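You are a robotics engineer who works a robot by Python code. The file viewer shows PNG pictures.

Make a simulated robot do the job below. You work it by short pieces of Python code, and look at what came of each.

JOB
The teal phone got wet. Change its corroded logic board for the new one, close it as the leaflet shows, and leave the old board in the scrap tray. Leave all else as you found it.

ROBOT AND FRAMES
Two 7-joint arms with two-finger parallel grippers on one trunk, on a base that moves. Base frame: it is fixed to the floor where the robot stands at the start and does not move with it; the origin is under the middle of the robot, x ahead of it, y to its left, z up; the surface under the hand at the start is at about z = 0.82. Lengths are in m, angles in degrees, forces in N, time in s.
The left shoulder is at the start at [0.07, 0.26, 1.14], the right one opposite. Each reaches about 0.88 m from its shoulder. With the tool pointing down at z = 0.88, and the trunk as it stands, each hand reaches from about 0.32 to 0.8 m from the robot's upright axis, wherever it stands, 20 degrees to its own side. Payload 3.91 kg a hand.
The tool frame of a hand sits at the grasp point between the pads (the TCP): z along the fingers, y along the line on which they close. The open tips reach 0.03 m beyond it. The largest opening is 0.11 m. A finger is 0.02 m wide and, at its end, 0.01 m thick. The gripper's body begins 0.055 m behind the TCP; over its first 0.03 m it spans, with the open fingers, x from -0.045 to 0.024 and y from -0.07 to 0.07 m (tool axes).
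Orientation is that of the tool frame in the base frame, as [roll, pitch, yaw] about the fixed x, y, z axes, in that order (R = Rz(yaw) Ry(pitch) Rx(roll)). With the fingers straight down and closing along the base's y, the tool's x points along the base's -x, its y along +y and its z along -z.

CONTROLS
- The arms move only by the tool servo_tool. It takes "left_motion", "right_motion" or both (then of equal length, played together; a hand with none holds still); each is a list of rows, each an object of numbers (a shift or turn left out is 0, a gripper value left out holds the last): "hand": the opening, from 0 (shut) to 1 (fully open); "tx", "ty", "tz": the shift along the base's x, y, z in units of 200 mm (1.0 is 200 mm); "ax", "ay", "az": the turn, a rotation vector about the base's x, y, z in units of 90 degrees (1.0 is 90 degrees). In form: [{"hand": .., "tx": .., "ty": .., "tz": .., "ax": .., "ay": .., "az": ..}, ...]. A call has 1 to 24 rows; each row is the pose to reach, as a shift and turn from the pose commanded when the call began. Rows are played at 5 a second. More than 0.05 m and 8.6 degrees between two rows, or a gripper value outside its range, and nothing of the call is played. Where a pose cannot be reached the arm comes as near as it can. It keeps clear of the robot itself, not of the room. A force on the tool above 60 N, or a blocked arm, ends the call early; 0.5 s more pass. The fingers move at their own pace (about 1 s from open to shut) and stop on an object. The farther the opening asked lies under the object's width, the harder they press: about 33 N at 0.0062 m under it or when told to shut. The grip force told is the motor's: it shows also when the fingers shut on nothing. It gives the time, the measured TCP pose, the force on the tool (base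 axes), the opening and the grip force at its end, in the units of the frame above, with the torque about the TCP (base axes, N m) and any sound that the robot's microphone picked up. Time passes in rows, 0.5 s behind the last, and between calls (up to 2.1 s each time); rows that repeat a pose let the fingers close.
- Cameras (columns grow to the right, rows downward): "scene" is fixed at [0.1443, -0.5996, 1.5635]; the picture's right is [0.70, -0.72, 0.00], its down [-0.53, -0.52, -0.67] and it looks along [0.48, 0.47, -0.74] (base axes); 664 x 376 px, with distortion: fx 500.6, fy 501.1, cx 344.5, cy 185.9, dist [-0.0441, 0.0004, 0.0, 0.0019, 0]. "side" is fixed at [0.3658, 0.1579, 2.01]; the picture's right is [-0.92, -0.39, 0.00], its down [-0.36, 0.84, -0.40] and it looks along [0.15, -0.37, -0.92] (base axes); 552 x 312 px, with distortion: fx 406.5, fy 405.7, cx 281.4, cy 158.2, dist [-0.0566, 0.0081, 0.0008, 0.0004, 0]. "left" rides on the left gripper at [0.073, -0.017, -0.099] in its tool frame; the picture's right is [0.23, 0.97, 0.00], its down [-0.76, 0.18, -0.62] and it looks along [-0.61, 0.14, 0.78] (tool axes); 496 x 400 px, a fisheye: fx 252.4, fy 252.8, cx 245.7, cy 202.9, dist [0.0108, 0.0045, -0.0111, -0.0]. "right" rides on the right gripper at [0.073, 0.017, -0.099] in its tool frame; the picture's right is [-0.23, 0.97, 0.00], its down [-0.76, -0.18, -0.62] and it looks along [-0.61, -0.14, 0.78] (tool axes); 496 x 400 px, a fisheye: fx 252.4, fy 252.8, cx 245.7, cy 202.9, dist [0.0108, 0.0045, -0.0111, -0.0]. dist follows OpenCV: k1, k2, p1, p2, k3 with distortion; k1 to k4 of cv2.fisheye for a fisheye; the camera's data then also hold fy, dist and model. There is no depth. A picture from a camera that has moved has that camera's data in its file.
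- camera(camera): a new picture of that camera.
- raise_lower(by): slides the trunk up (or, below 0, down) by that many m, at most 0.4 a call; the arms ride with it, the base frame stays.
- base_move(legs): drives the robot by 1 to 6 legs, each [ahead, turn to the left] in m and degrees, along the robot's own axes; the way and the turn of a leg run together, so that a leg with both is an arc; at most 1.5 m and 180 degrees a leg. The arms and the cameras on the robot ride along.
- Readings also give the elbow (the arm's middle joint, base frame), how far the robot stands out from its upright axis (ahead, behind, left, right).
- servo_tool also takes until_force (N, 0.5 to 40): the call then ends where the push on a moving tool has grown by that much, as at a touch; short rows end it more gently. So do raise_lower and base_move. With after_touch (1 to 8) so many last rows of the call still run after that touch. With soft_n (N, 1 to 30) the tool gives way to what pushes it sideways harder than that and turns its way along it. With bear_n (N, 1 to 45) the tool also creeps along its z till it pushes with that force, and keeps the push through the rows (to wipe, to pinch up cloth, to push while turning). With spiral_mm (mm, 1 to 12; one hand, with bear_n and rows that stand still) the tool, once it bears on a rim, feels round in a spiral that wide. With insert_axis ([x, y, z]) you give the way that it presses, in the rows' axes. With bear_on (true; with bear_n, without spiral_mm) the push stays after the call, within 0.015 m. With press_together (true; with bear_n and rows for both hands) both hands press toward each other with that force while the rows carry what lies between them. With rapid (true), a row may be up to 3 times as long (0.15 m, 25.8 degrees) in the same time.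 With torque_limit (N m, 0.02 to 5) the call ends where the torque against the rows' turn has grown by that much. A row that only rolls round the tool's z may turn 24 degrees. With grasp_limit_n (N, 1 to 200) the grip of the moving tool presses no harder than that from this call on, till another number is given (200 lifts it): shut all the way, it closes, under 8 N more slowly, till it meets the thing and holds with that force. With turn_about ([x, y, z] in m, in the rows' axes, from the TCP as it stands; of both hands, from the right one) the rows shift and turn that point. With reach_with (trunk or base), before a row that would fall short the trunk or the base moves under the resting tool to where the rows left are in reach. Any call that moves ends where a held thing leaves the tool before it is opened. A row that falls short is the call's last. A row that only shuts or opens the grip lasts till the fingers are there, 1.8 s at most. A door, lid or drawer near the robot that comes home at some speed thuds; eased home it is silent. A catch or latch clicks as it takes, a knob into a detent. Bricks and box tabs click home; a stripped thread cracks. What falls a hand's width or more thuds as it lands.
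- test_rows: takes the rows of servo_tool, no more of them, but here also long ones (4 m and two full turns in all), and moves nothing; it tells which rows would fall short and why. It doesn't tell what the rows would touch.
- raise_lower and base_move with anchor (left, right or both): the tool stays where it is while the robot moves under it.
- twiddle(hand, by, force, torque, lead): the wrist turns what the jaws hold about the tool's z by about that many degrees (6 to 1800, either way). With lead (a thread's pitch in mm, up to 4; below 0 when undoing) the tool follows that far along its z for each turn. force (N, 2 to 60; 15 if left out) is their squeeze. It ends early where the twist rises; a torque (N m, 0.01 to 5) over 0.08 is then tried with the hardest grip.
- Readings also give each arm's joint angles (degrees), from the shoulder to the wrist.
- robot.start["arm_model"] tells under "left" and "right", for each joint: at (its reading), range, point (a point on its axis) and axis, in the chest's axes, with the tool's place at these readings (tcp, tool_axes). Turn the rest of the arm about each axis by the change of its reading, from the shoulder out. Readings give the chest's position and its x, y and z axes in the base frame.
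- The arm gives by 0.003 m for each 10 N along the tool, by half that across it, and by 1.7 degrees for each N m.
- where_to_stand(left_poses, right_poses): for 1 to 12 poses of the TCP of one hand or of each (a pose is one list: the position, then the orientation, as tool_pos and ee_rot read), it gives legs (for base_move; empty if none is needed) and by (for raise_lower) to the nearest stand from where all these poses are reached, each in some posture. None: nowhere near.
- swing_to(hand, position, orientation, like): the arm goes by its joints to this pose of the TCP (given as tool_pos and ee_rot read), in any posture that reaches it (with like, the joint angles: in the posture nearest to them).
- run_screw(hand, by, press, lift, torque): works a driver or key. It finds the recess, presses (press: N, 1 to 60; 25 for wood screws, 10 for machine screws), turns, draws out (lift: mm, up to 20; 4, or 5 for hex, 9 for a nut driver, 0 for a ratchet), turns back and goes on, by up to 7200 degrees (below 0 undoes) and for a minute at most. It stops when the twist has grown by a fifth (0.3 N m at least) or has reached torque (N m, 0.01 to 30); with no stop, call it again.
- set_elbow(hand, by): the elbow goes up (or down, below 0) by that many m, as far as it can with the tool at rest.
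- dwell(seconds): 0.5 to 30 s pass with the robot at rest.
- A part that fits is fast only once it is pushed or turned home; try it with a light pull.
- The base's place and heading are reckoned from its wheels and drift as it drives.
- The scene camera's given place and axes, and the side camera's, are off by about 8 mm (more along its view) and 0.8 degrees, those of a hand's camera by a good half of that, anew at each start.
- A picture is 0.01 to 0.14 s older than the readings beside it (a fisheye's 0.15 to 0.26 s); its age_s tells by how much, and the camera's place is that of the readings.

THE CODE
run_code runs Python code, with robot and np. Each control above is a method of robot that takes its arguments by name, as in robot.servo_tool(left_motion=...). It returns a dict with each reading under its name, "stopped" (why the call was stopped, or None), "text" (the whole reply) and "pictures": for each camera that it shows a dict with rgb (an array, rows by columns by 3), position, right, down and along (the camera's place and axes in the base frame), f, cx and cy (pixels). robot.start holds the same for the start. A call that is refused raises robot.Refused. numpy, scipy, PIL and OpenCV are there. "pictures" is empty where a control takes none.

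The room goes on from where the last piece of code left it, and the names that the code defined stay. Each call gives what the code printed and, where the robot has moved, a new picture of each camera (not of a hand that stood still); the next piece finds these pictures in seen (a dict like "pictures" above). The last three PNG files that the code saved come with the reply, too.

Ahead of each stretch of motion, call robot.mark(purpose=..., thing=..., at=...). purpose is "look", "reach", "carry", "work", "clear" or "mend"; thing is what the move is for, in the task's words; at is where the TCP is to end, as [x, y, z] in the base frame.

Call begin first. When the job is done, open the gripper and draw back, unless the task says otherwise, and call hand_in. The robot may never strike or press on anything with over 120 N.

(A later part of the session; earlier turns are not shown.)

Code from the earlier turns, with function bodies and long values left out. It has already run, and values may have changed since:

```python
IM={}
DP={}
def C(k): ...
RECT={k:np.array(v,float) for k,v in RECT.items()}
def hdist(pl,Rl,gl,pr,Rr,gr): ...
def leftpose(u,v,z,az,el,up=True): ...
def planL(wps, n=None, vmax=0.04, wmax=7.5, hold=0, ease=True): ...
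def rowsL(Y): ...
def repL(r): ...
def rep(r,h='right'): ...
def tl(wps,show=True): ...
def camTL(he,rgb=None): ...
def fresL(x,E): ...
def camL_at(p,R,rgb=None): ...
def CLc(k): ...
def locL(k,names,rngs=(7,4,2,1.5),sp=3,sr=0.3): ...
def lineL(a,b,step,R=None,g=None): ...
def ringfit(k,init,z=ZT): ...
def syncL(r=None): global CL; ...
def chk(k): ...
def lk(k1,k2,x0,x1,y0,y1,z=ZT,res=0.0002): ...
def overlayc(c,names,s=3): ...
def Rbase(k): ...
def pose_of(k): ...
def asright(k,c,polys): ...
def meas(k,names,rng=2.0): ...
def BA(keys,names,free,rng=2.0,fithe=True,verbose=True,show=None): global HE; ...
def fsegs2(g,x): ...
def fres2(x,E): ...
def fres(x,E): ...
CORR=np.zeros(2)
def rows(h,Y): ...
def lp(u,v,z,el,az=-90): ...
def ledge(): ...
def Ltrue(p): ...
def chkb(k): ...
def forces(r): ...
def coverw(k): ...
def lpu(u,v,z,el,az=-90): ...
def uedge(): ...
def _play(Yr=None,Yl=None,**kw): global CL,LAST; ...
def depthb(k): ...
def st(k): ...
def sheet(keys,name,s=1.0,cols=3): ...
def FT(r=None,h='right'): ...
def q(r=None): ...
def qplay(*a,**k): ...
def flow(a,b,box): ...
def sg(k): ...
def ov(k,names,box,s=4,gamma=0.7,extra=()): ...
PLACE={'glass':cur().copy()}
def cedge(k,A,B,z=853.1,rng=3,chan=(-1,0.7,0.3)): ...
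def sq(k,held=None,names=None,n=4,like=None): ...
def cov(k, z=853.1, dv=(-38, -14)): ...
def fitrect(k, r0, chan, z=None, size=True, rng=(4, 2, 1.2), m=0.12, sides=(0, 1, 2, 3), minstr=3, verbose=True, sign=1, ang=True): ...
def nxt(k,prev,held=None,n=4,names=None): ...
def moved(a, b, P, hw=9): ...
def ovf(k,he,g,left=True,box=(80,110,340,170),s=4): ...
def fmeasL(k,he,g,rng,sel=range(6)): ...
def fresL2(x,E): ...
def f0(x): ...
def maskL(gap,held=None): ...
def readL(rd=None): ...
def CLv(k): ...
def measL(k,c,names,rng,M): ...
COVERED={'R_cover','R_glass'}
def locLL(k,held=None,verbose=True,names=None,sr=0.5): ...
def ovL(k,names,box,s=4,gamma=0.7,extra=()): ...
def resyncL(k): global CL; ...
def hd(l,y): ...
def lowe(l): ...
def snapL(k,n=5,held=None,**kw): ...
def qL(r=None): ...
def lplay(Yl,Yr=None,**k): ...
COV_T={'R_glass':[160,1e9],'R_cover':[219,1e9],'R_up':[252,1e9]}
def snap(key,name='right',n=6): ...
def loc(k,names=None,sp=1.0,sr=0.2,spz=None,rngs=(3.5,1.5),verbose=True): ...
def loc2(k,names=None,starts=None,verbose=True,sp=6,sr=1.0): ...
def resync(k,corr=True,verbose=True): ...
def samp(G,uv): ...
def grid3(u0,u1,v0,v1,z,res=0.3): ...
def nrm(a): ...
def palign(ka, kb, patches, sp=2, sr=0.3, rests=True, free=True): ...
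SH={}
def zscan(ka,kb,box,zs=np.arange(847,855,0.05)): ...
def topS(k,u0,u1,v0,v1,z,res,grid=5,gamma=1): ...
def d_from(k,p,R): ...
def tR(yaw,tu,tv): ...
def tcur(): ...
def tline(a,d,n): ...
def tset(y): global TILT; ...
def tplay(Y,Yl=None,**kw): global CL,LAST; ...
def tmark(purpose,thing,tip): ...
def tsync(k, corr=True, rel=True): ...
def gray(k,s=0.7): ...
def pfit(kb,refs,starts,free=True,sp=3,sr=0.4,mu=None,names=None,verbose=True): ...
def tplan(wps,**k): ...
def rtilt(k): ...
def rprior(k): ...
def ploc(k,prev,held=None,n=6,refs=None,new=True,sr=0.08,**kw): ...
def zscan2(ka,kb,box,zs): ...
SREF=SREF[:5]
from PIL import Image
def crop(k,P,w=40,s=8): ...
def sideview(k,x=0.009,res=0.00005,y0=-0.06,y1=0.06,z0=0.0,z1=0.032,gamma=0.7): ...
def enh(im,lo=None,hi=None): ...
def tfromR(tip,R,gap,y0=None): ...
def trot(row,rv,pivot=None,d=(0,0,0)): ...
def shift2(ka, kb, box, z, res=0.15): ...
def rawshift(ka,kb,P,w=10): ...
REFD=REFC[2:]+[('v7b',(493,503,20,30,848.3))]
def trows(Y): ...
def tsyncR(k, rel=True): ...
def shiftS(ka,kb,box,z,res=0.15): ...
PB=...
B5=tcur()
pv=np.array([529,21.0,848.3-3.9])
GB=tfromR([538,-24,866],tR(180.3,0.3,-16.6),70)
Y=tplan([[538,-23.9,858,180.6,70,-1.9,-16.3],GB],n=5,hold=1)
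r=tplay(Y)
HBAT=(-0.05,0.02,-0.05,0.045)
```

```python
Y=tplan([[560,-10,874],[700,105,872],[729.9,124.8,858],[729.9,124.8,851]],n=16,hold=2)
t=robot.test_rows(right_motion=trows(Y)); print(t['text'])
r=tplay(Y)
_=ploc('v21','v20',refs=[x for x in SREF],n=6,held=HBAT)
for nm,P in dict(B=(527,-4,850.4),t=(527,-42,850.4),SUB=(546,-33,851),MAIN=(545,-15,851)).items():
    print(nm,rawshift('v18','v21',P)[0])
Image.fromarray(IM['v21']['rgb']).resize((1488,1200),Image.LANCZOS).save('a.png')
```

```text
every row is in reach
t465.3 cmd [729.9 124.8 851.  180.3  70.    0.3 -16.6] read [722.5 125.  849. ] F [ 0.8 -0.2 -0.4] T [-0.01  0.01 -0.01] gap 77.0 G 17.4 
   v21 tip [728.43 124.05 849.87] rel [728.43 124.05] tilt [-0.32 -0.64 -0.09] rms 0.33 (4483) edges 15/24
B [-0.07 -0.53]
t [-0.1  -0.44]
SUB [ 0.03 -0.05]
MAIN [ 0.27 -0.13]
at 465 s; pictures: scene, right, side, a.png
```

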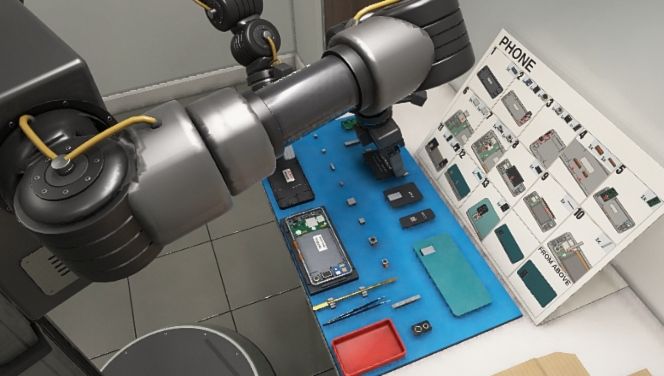

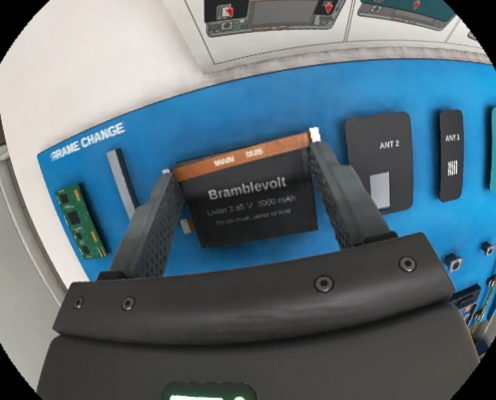

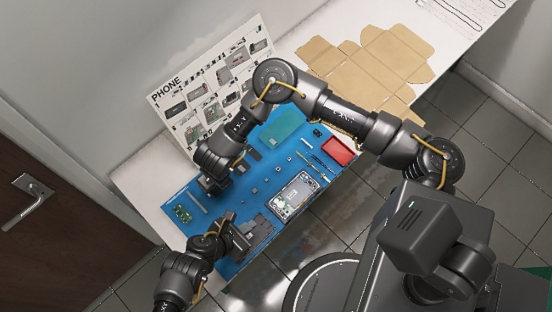

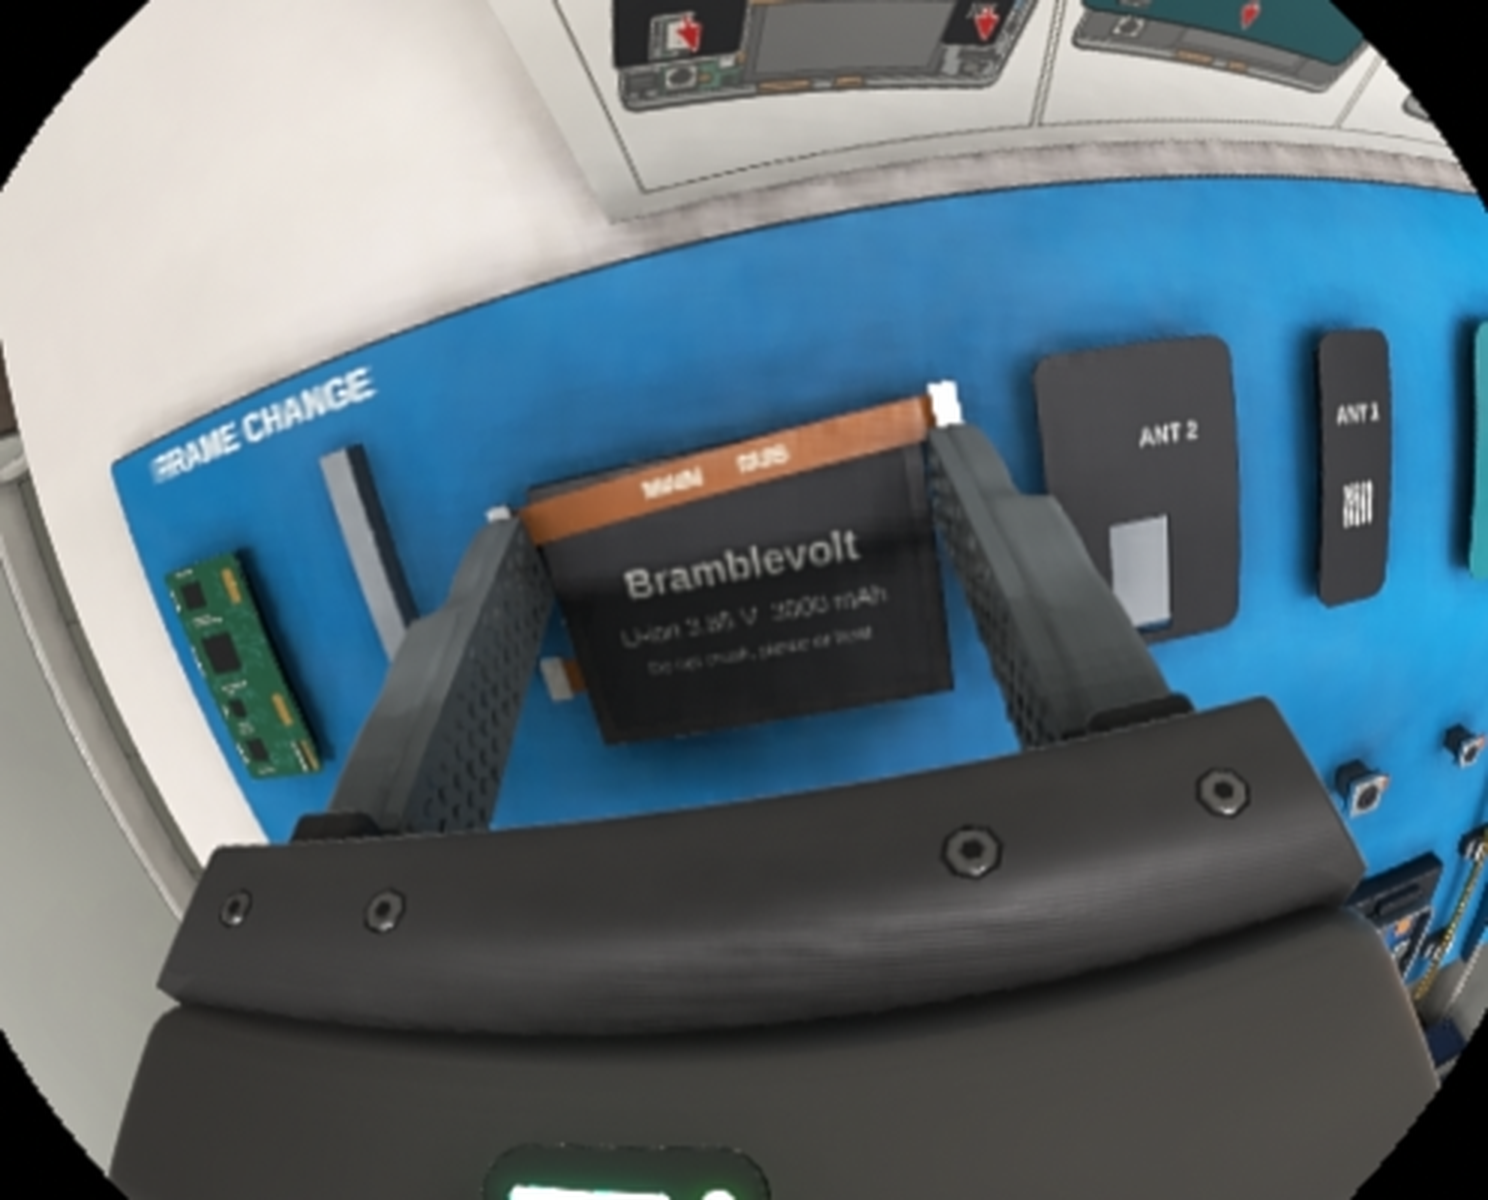

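```python
Y=tplan([[731.0,125.5,846.2,180.3,70,0.3,-16.3]],n=4,hold=2)
r=tplay(Y)
COVERED.add('R_batt'); COV_T['R_batt']=[463,1e9]
_=ploc('v22','v21',refs=[x for x in SREF],n=6,held=HBAT)
for nm,P in dict(B=(527,-4,850.4),t=(527,-42,850.4),Li=(515,-1,850.4),mAh=(515,-46,850.4),SUB=(546,-33,851),MAIN=(545,-15,851)).items():
    print(nm,rawshift('v18','v22',P)[0])
```

```text
t466.6 cmd [731.  125.5 846.2 180.3  70.    0.3 -16.3] read [722.7 125.  844.1] F [-0.1 -0.1  1.3] T [ 0.03 -0.04 -0.01] gap 77.0 G 17.3 
   v22 tip [729.54 124.75 846.2 ] rel [729.54 124.75] tilt [-0.49 -0.43 -0.12] rms 0.32 (4340) edges 15/23
B [ 0.03 -0.4 ]
t [-0.05 -0.31]
Li [-0.05  0.19]
mAh [-0.33  0.24]
SUB [ 0.04 -0.09]
MAIN [ 0.27 -0.13]
at 467 s; pictures: scene, right, side
```

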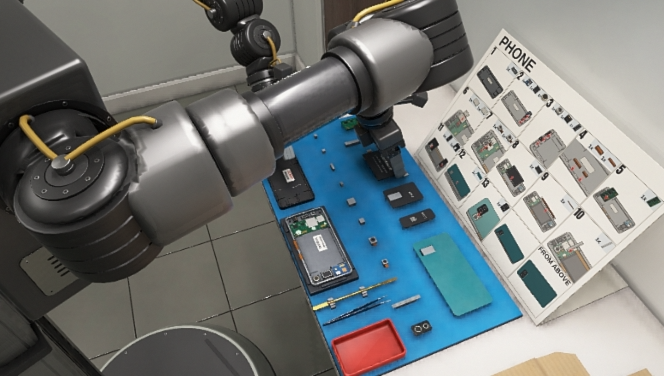

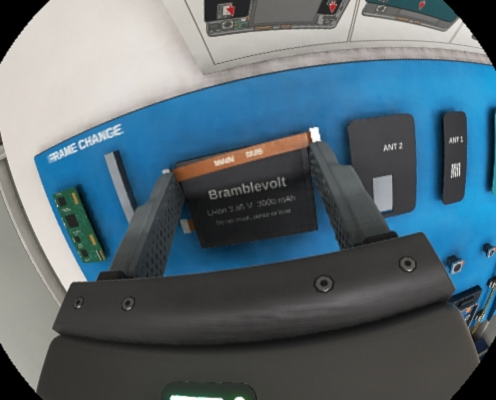

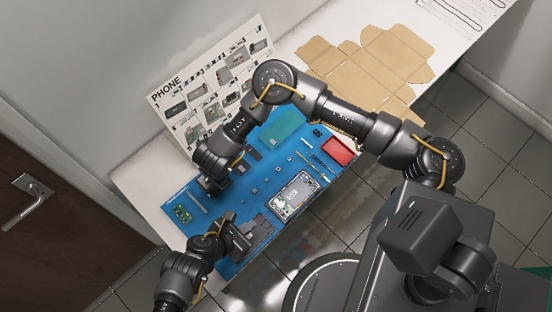

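```python
PLACE['batt']=dict(tip=(729.54,124.75,846.2),row=tcur().copy(),img='v22')
tmark('clear','battery',[731,125,870])
B=tcur(); B[4]=83
r=tplay([B,B],grasp_limit_n=200)
snap('v23',n=5); DP['v23']=DP['v22']; SH['v23']=SH['v22']; IM['v23']['held']=HBAT
tmark('reach','big shield',[523.3,35.3,851])
Y=tplan([[730,125.5,858,180.3,83,0.3,-15.5],[690,108,876,180,70,0,-8],[560,48,872,180,32,0,11],[523.3,35.3,860,180,26,0,15],[523.3,35.3,856,180,26,0,15]],n=16,hold=3)
t=robot.test_rows(right_motion=trows(Y)); print(t['text'])
r=tplay(Y)
REFE=[('v7b',(540,552,30,45,850.4)),('v7b',(541,549,-82,-74,848.0)),('v3',(493,503,20,30,848.3)),('v3',(517,537,24,46,850.4)),('v3',(507,523,-82,-69,850.1)),('v3',(491,501,-82,-71,850.3))]
_=ploc('w0','v22',refs=REFE,n=10)
Image.fromarray(IM['w0']['rgb']).resize((1488,1200),Image.LANCZOS).save('a.png')
Image.fromarray(topS('w0',480,560,-20,65,849.9,0.05,gamma=0.7)).save('b.png')
```

```text
t467.6 cmd [731.  125.5 846.2 180.3  83.    0.3 -16.3] read [721.9 125.8 844. ] F [-0.1 -0.1  0.4] T [-0.   -0.02  0.02] gap 82.9 G 0.0 
every row is in reach
t471.6 cmd [523.3  35.3 856.  180.   26.    0.   15. ] read [531.9  34.6 852.5] F [-0.  -0.1  0.2] T [ 0.02 -0.01 -0.04] gap 26.3 G 0.1 
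   w0 tip [524.27  34.07 854.72] rel [523.9   33.87] tilt [-0.52  0.31  0.1 ] rms 0.62 (6398) edges 55/66
at 472 s; pictures: scene, right, side, a.png, b.png
```

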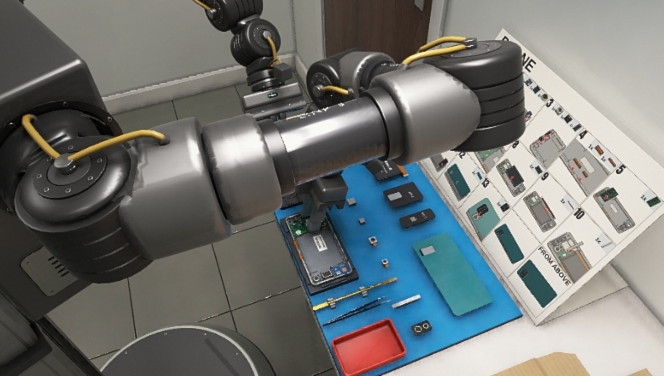

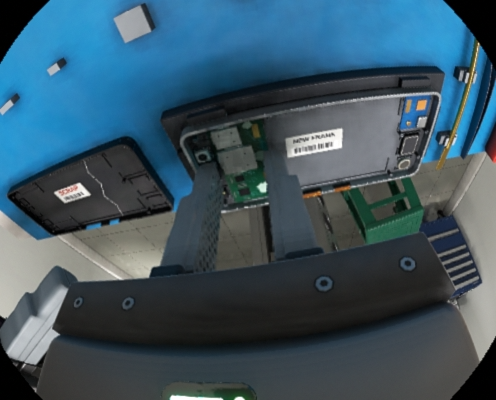

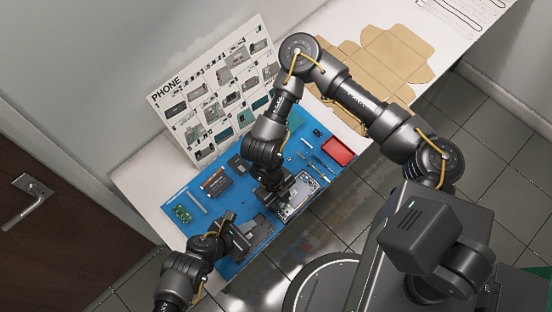

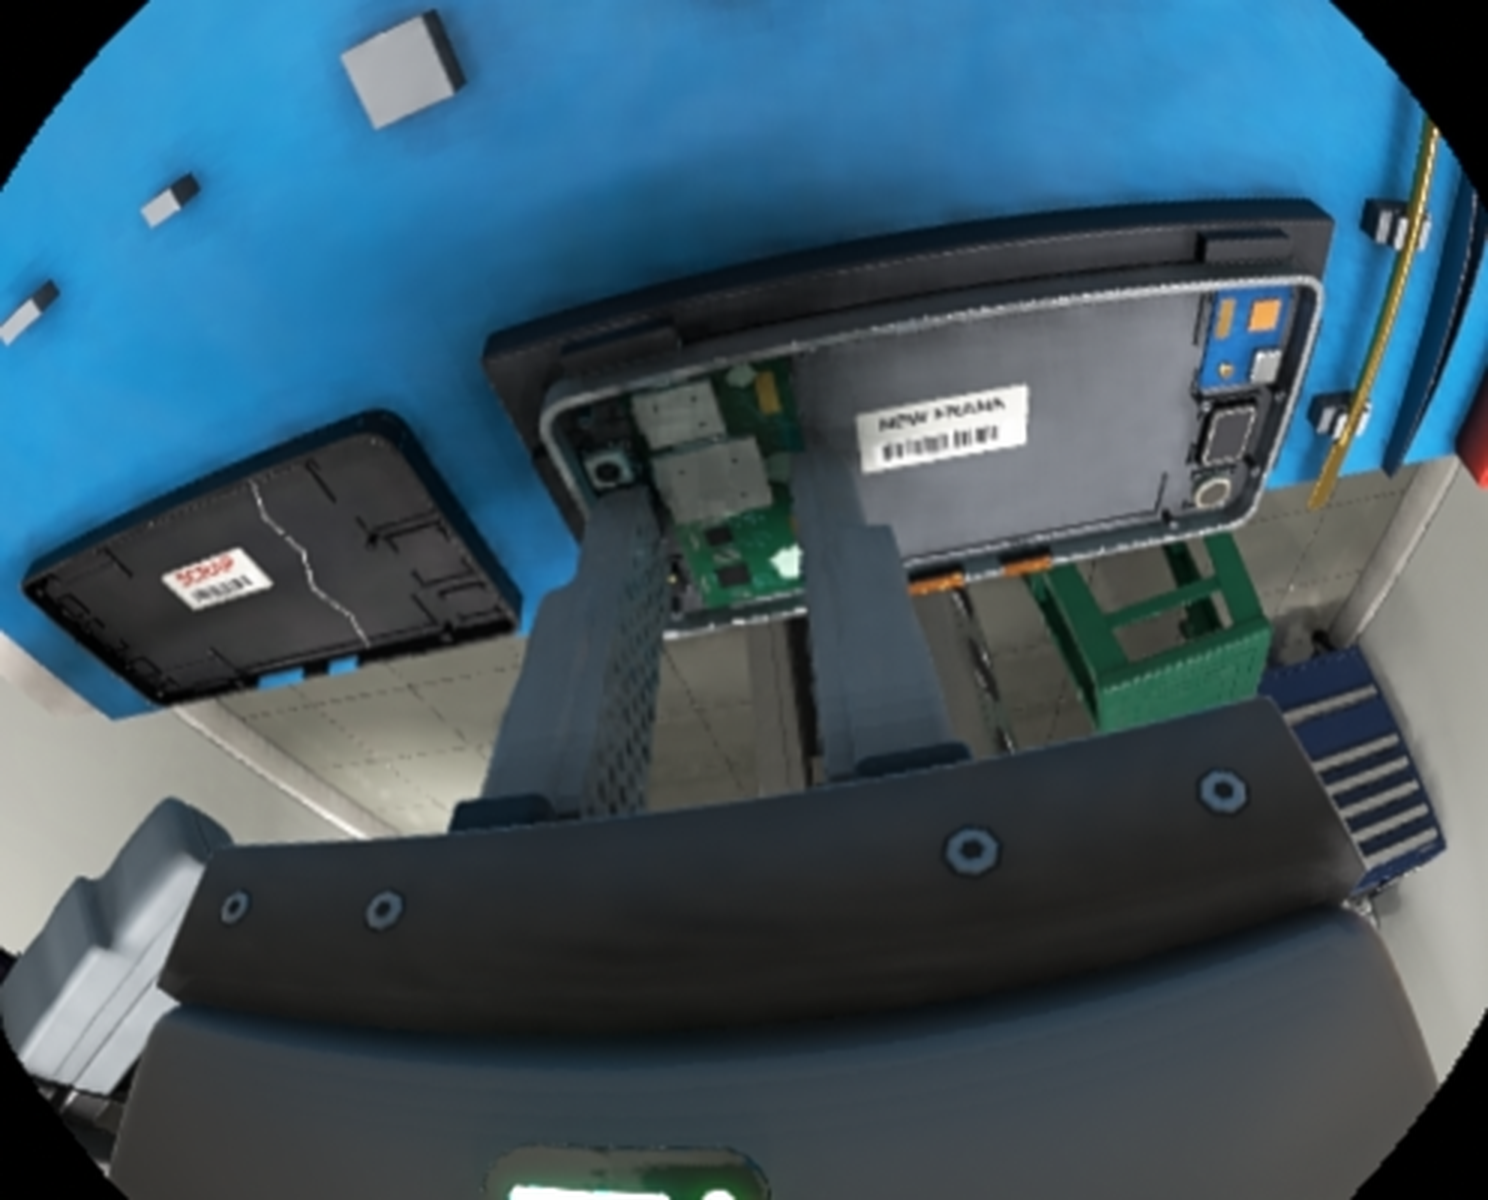

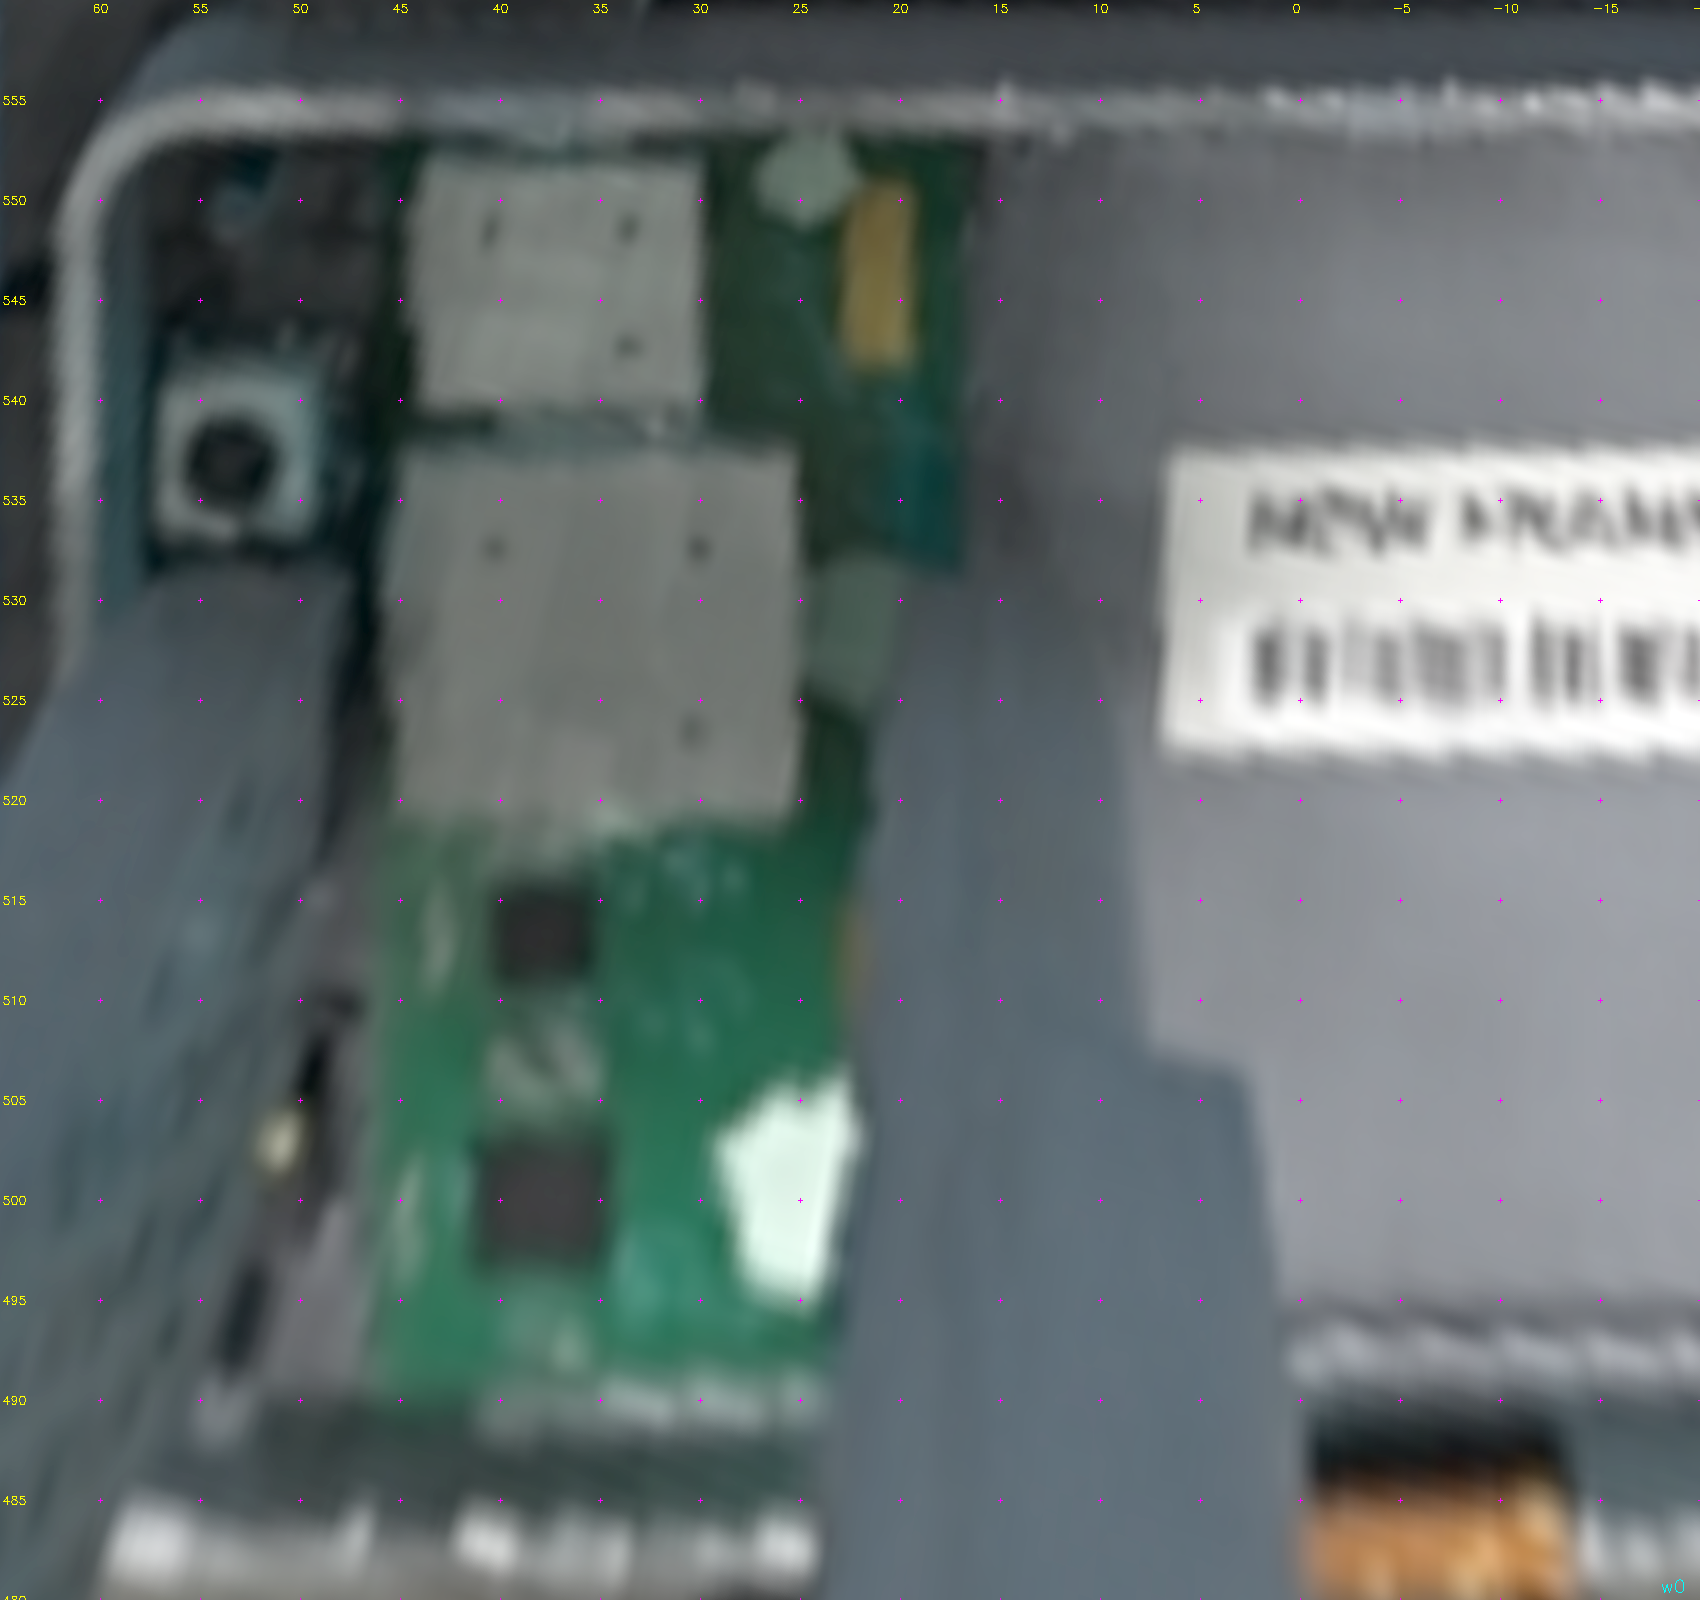

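```python
ks=['q0','u0','u11','v3','v7b','w0']
ims=[enh(topS(k,484,558,40,62,848.5,0.07,gamma=0.8),20,200) for k in ks]
Image.fromarray(np.hstack(ims)).save('a.png')
for k in ks: print(k,(np.array(C(k)['position'])*1000).round(0))
```

```text
q0 [514. -65. 982.]
u0 [581.  13. 980.]
u11 [516. -46. 978.]
v3 [603. -58. 974.]
v7b [568. -44. 995.]
w0 [626.  16. 956.]
at 472 s; pictures: a.png
```

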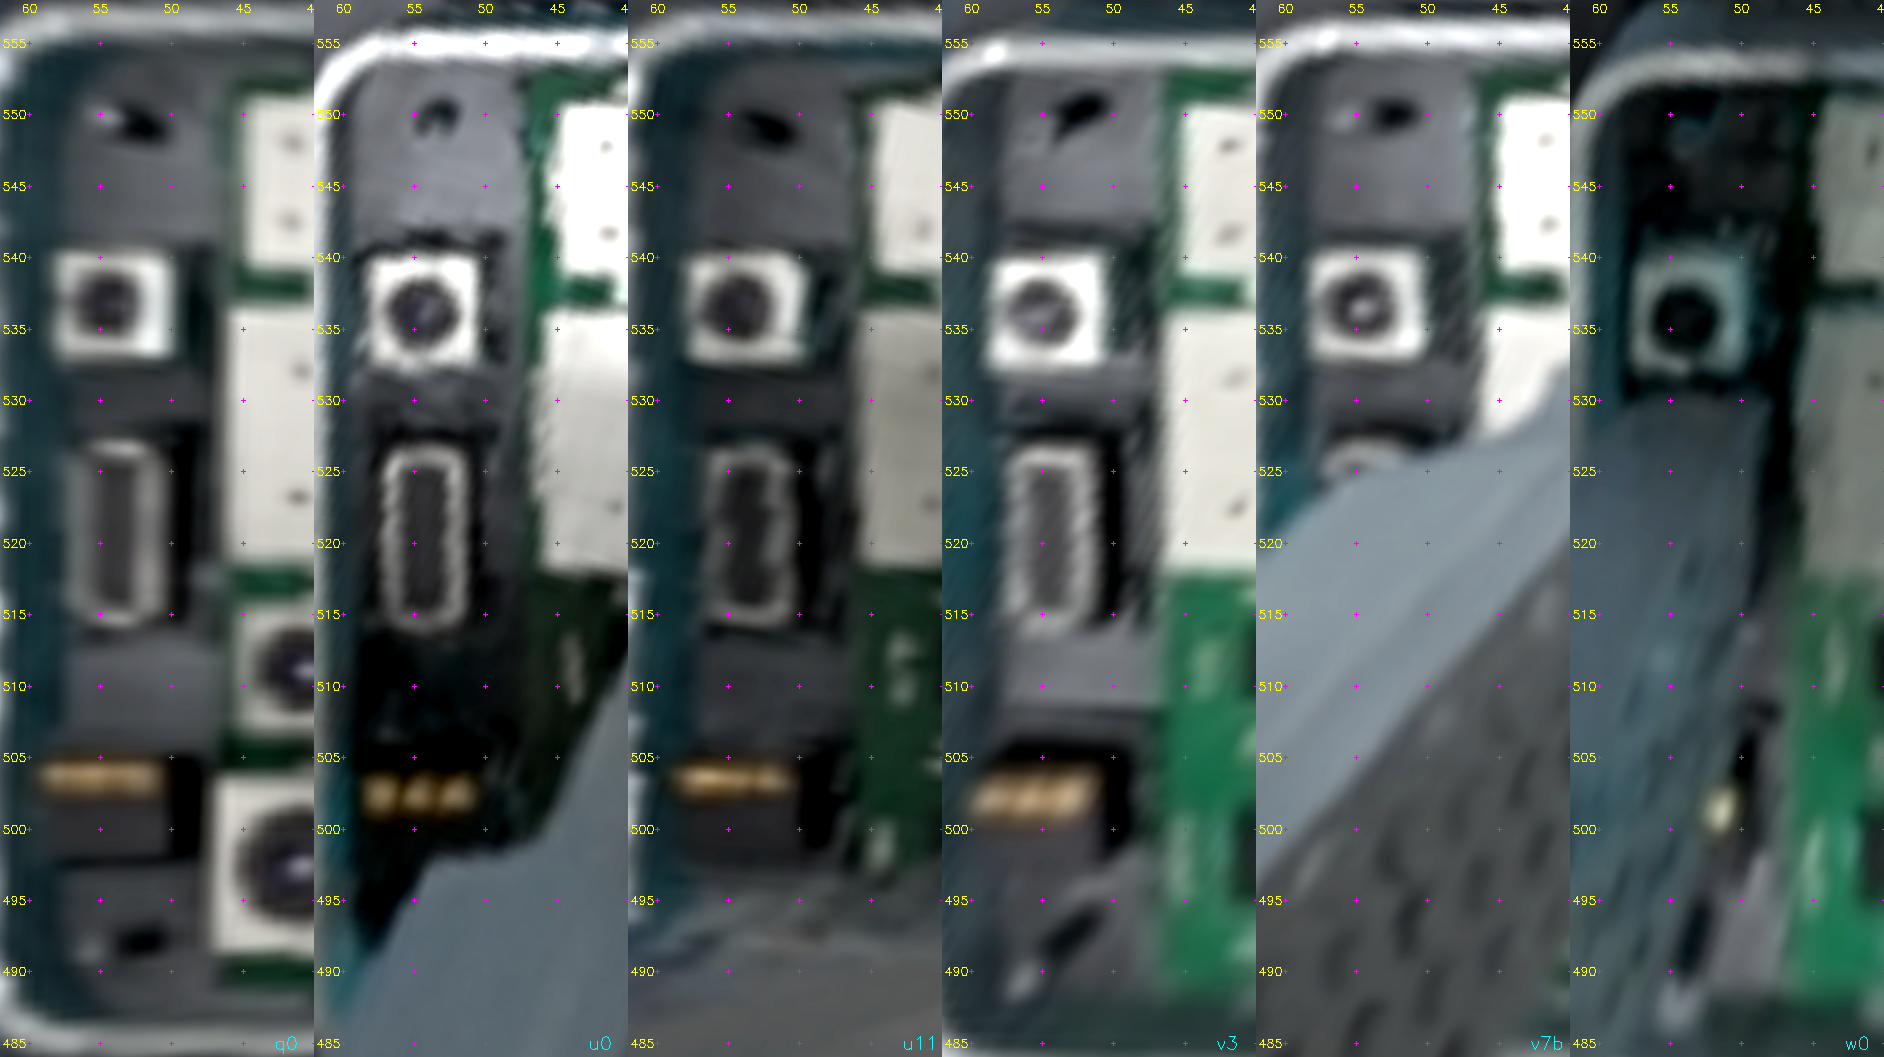

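```python
REFF=[('w0',(520,537,-28,6,846.4)),('w0',(540,552,28,45,850.4)),('w0',(529,553,-84,-66,848.2)),('w0',(507,523,-82,-69,850.1)),('w0',(491,501,-82,-71,850.3)),('w0',(541,552,17,27,848.3))]
tsync('w0',corr=False); CORR[:]=[0.5,0]
Y=tplan([[522.8,34.3,853.3,180,26,0,16.2],[522.6,34.3,850.7,180,26,0,16.7]],n=5,hold=2)
r=tplay(Y)
_=ploc('w1','w0',refs=REFF,n=8)
Image.fromarray(topS('w1',505,560,5,65,849.0,0.05,gamma=0.6)).save('b.png')
```

```text
sync [ 0.6  -1.43 -1.28] corr [0. 0.]
t473.1 cmd [522.6  34.3 850.7 180.   26.    0.   16.7] read [530.8  34.6 849.7] F [ 0.4 -0.4  1.2] T [-0.   -0.02 -0.03] gap 26.4 G 0.1 
   w1 tip [522.05  35.36 851.38] rel [521.79  35.06] tilt [0.23 0.23 0.11] rms 0.22 (10365) edges 49/58
at 473 s; pictures: scene, right, side, b.png
```

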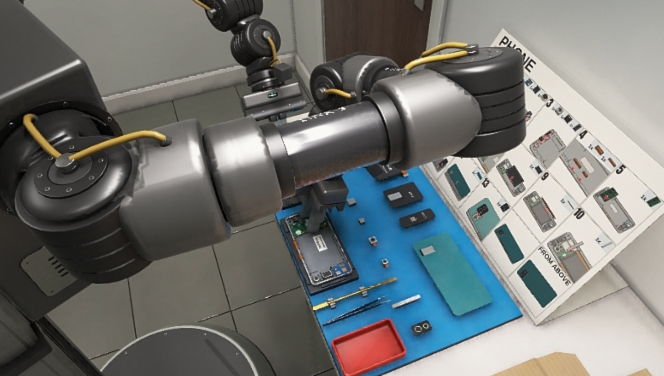

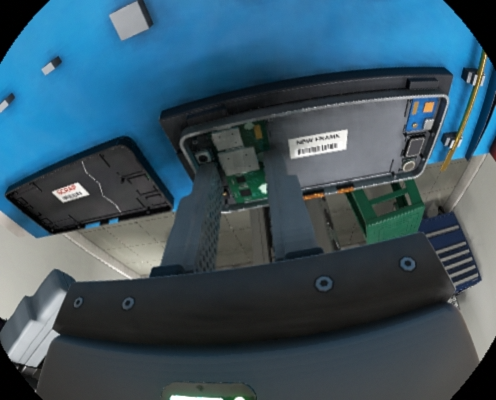

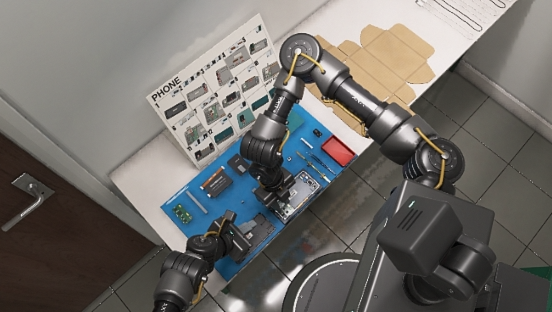

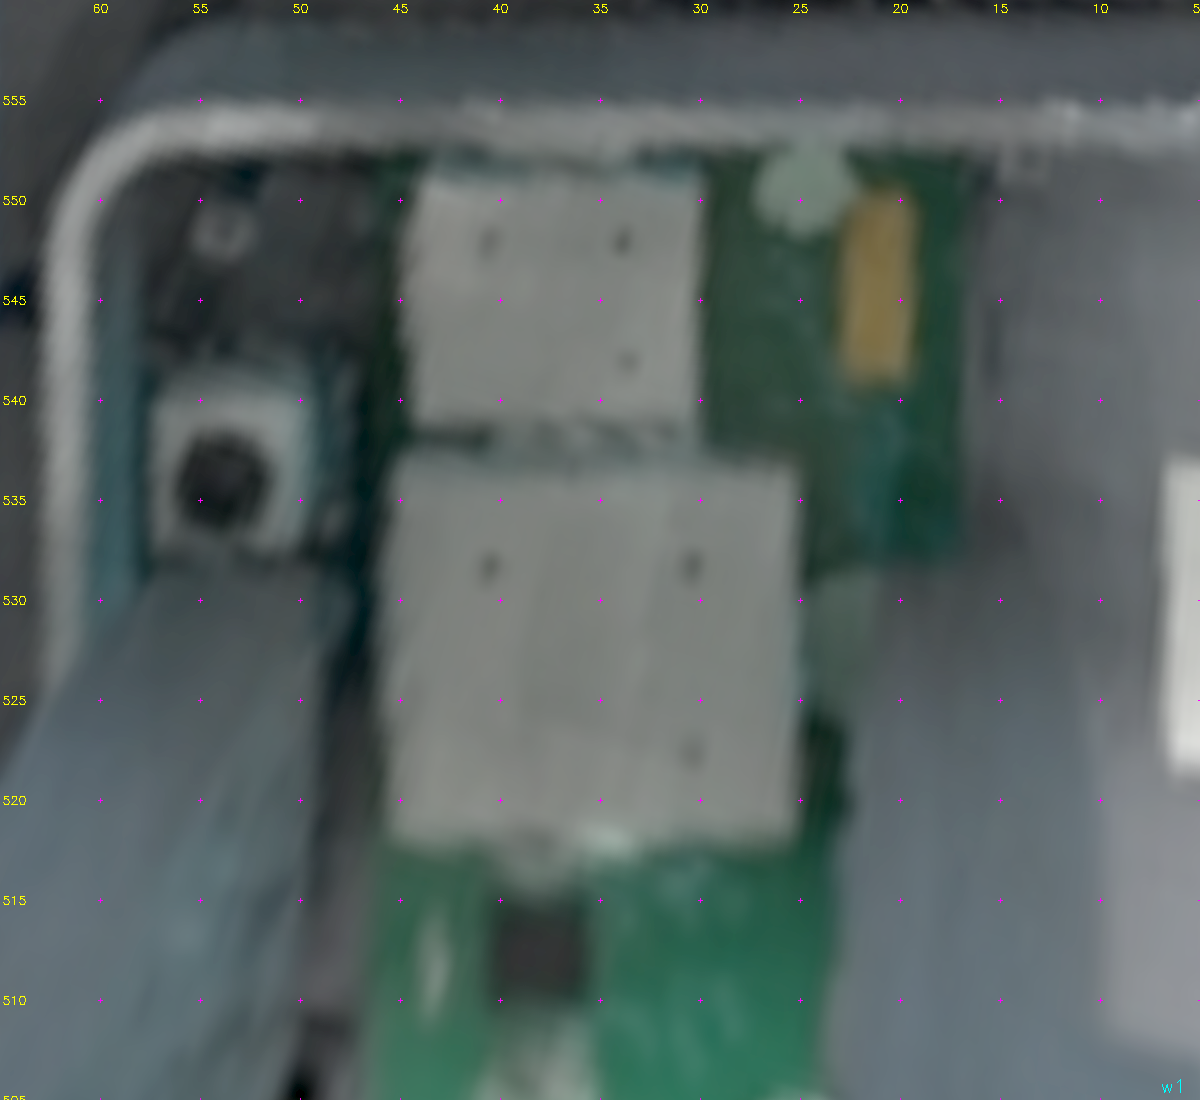

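```python
tmark('work','big shield: unclip it',[522.6,31,852])
B=tcur(); B[4]=15.5; B[1]=34.5; B[2]+=0.2
Y=[B]*5+[B+[0,-1.7,0.4,0,0,0,0],B+[0,-3.4,0.8,0,0,0,0]]+[B+[0,-4.6,1.2,0,0,0,0]]*3
r=tplay(Y,grasp_limit_n=10)
_=ploc('w2','w1',refs=REFF,n=8)
Image.fromarray(topS('w2',505,560,5,65,850.3,0.05,gamma=0.6)).save('b.png')
```

```text
t480.4 cmd [522.6  29.9 852.1 180.   15.5   0.   16.7] read [531.3  30.6 851.7] F [0.7 3.1 1.1] T [-0.04 -0.02  0.  ] gap 16.5 G 0.1 
   > stopped in row 10 (right hand): the held thing left the tool; the commanded pose is now the measured one
STOPPED
   w2 tip [522.88  30.7  852.87] rel [522.78  30.48] tilt [0.58 0.45 0.06] rms 0.26 (10365) edges 53/59
at 480 s; pictures: scene, right, side, b.png
```

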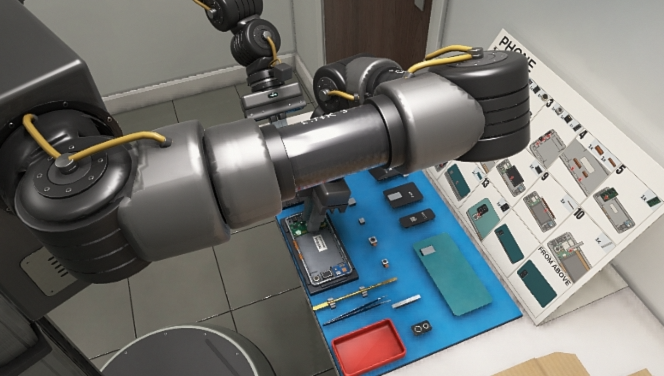

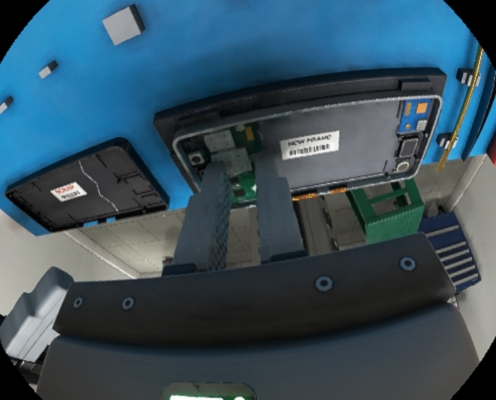

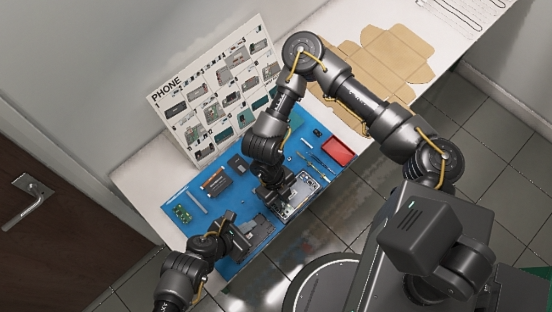

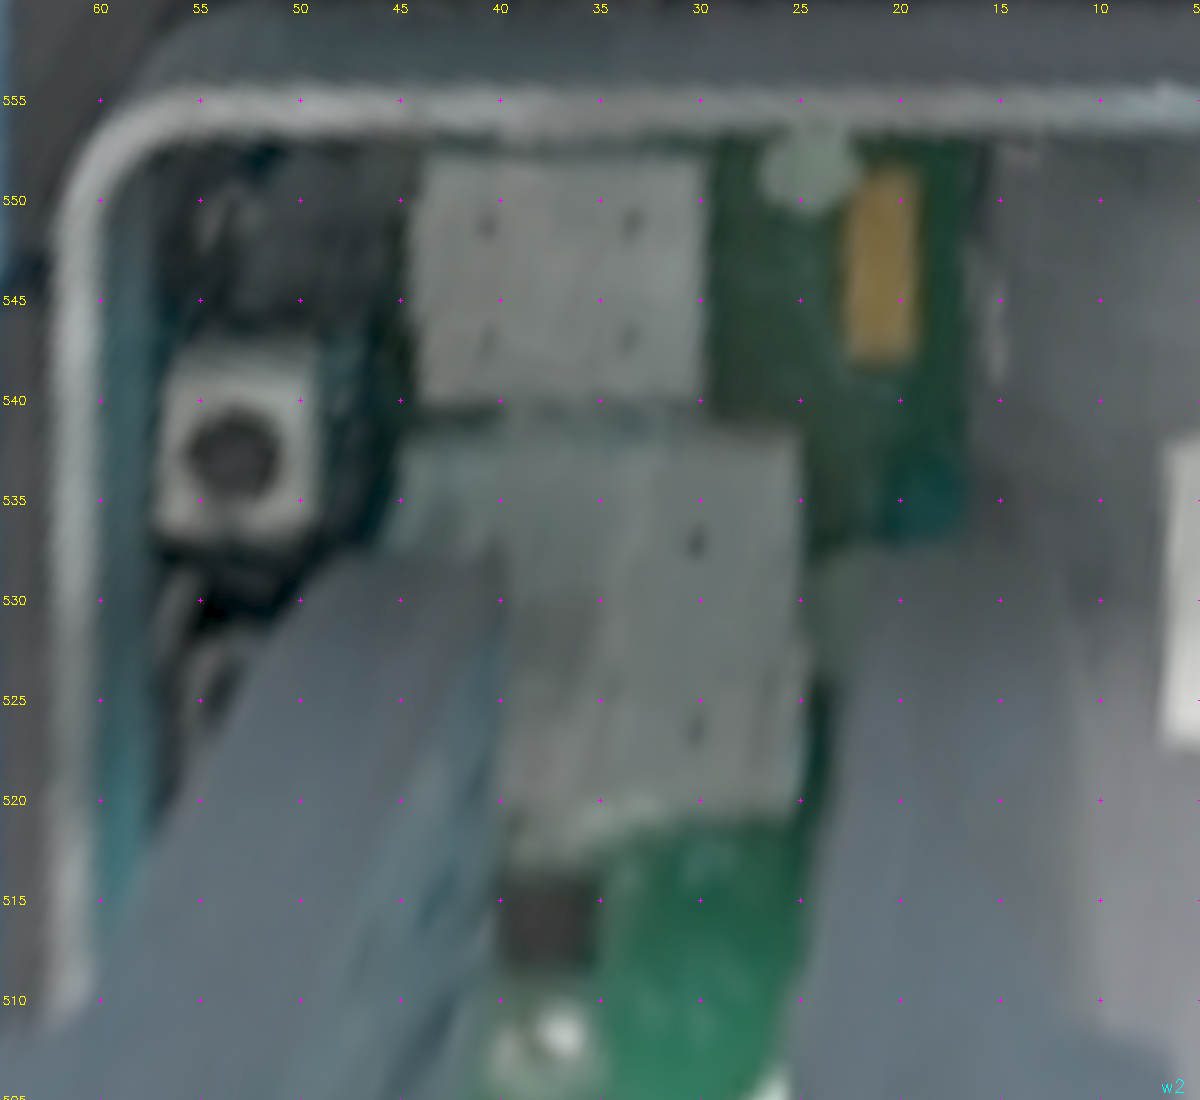

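```python
tsyncR('w2')
tmark('mend','big shield: set the toe behind it again',[522.4,33.5,851])
B=tcur(); G2=tfromR([522.3,34.2,850.5],tR(180,0,16.8),26)
Y=np.array([np.r_[522.5,32,853.8,G2[3:]],np.r_[522.3,34.2,853.4,G2[3:]],np.r_[522.3,34.3,852,G2[3:]],G2,G2,G2])
r=tplay(Y,grasp_limit_n=200)
_=ploc('w3','w2',refs=REFF,n=8)
```

```text
syncR [522.78  30.48 852.87 180.14  15.5    0.54  17.15]
t481.9 cmd [522.3  34.2 850.5 180.   26.    0.   16.8] read [531.3  35.5 848.1] F [ 0.  -0.6  0.5] T [-0.01 -0.   -0.03] gap 25.4 G 0.1 
   w3 tip [522.52  35.31 851.32] rel [522.52  34.8 ] tilt [-0.11  0.12  0.04] rms 0.26 (10365) edges 53/59
at 482 s; pictures: scene, right, side
```

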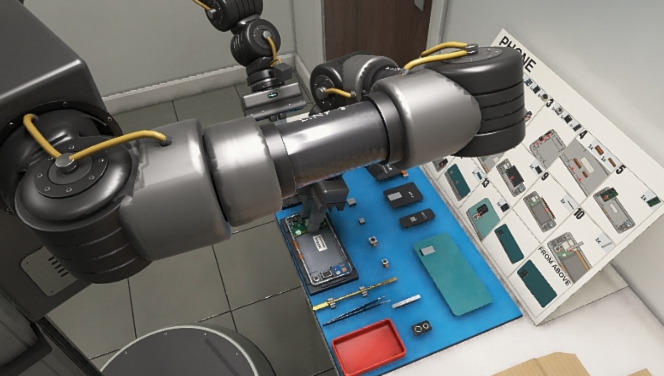

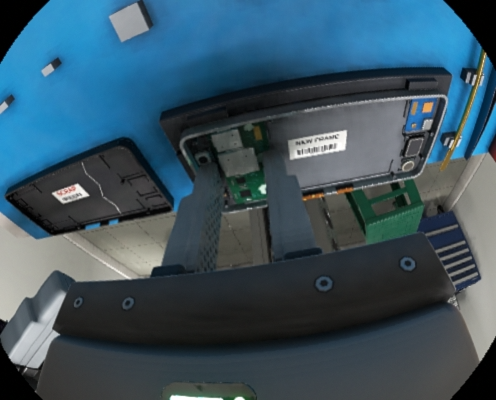

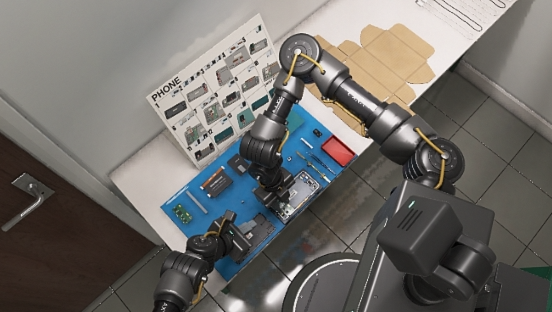

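```python
tmark('work','big shield: unclip it',[522.4,27,851])
B=tcur()
Y=[B+[0,-1.2,-0.7,0,0,0,0],B+[0,-3.2,-0.9,0,0,0,0],B+[0,-5.2,-0.9,0,0,0,0],B+[0,-7.2,-0.9,0,0,0,0]]+[B+[0,-9.2,-0.9,0,0,0,0]]*3
r=tplay(Y)
_=ploc('w4','w3',refs=REFF,n=8)
Image.fromarray(topS('w4',505,560,5,65,850.3,0.05,gamma=0.6)).save('b.png')
```

```text
t483.3 cmd [522.3  25.  849.6 180.   26.    0.   16.8] read [532.8  32.2 849.6] F [ 0.1 10.2  1.8] T [ 0.33 -0.02 -0.01] gap 27.0 G 5.3 
   w4 tip [523.1   31.72 851.41] rel [523.21  31.5 ] tilt [ 0.76  0.07 -0.03] rms 0.27 (10230) edges 54/61
at 483 s; pictures: scene, right, side, b.png
```

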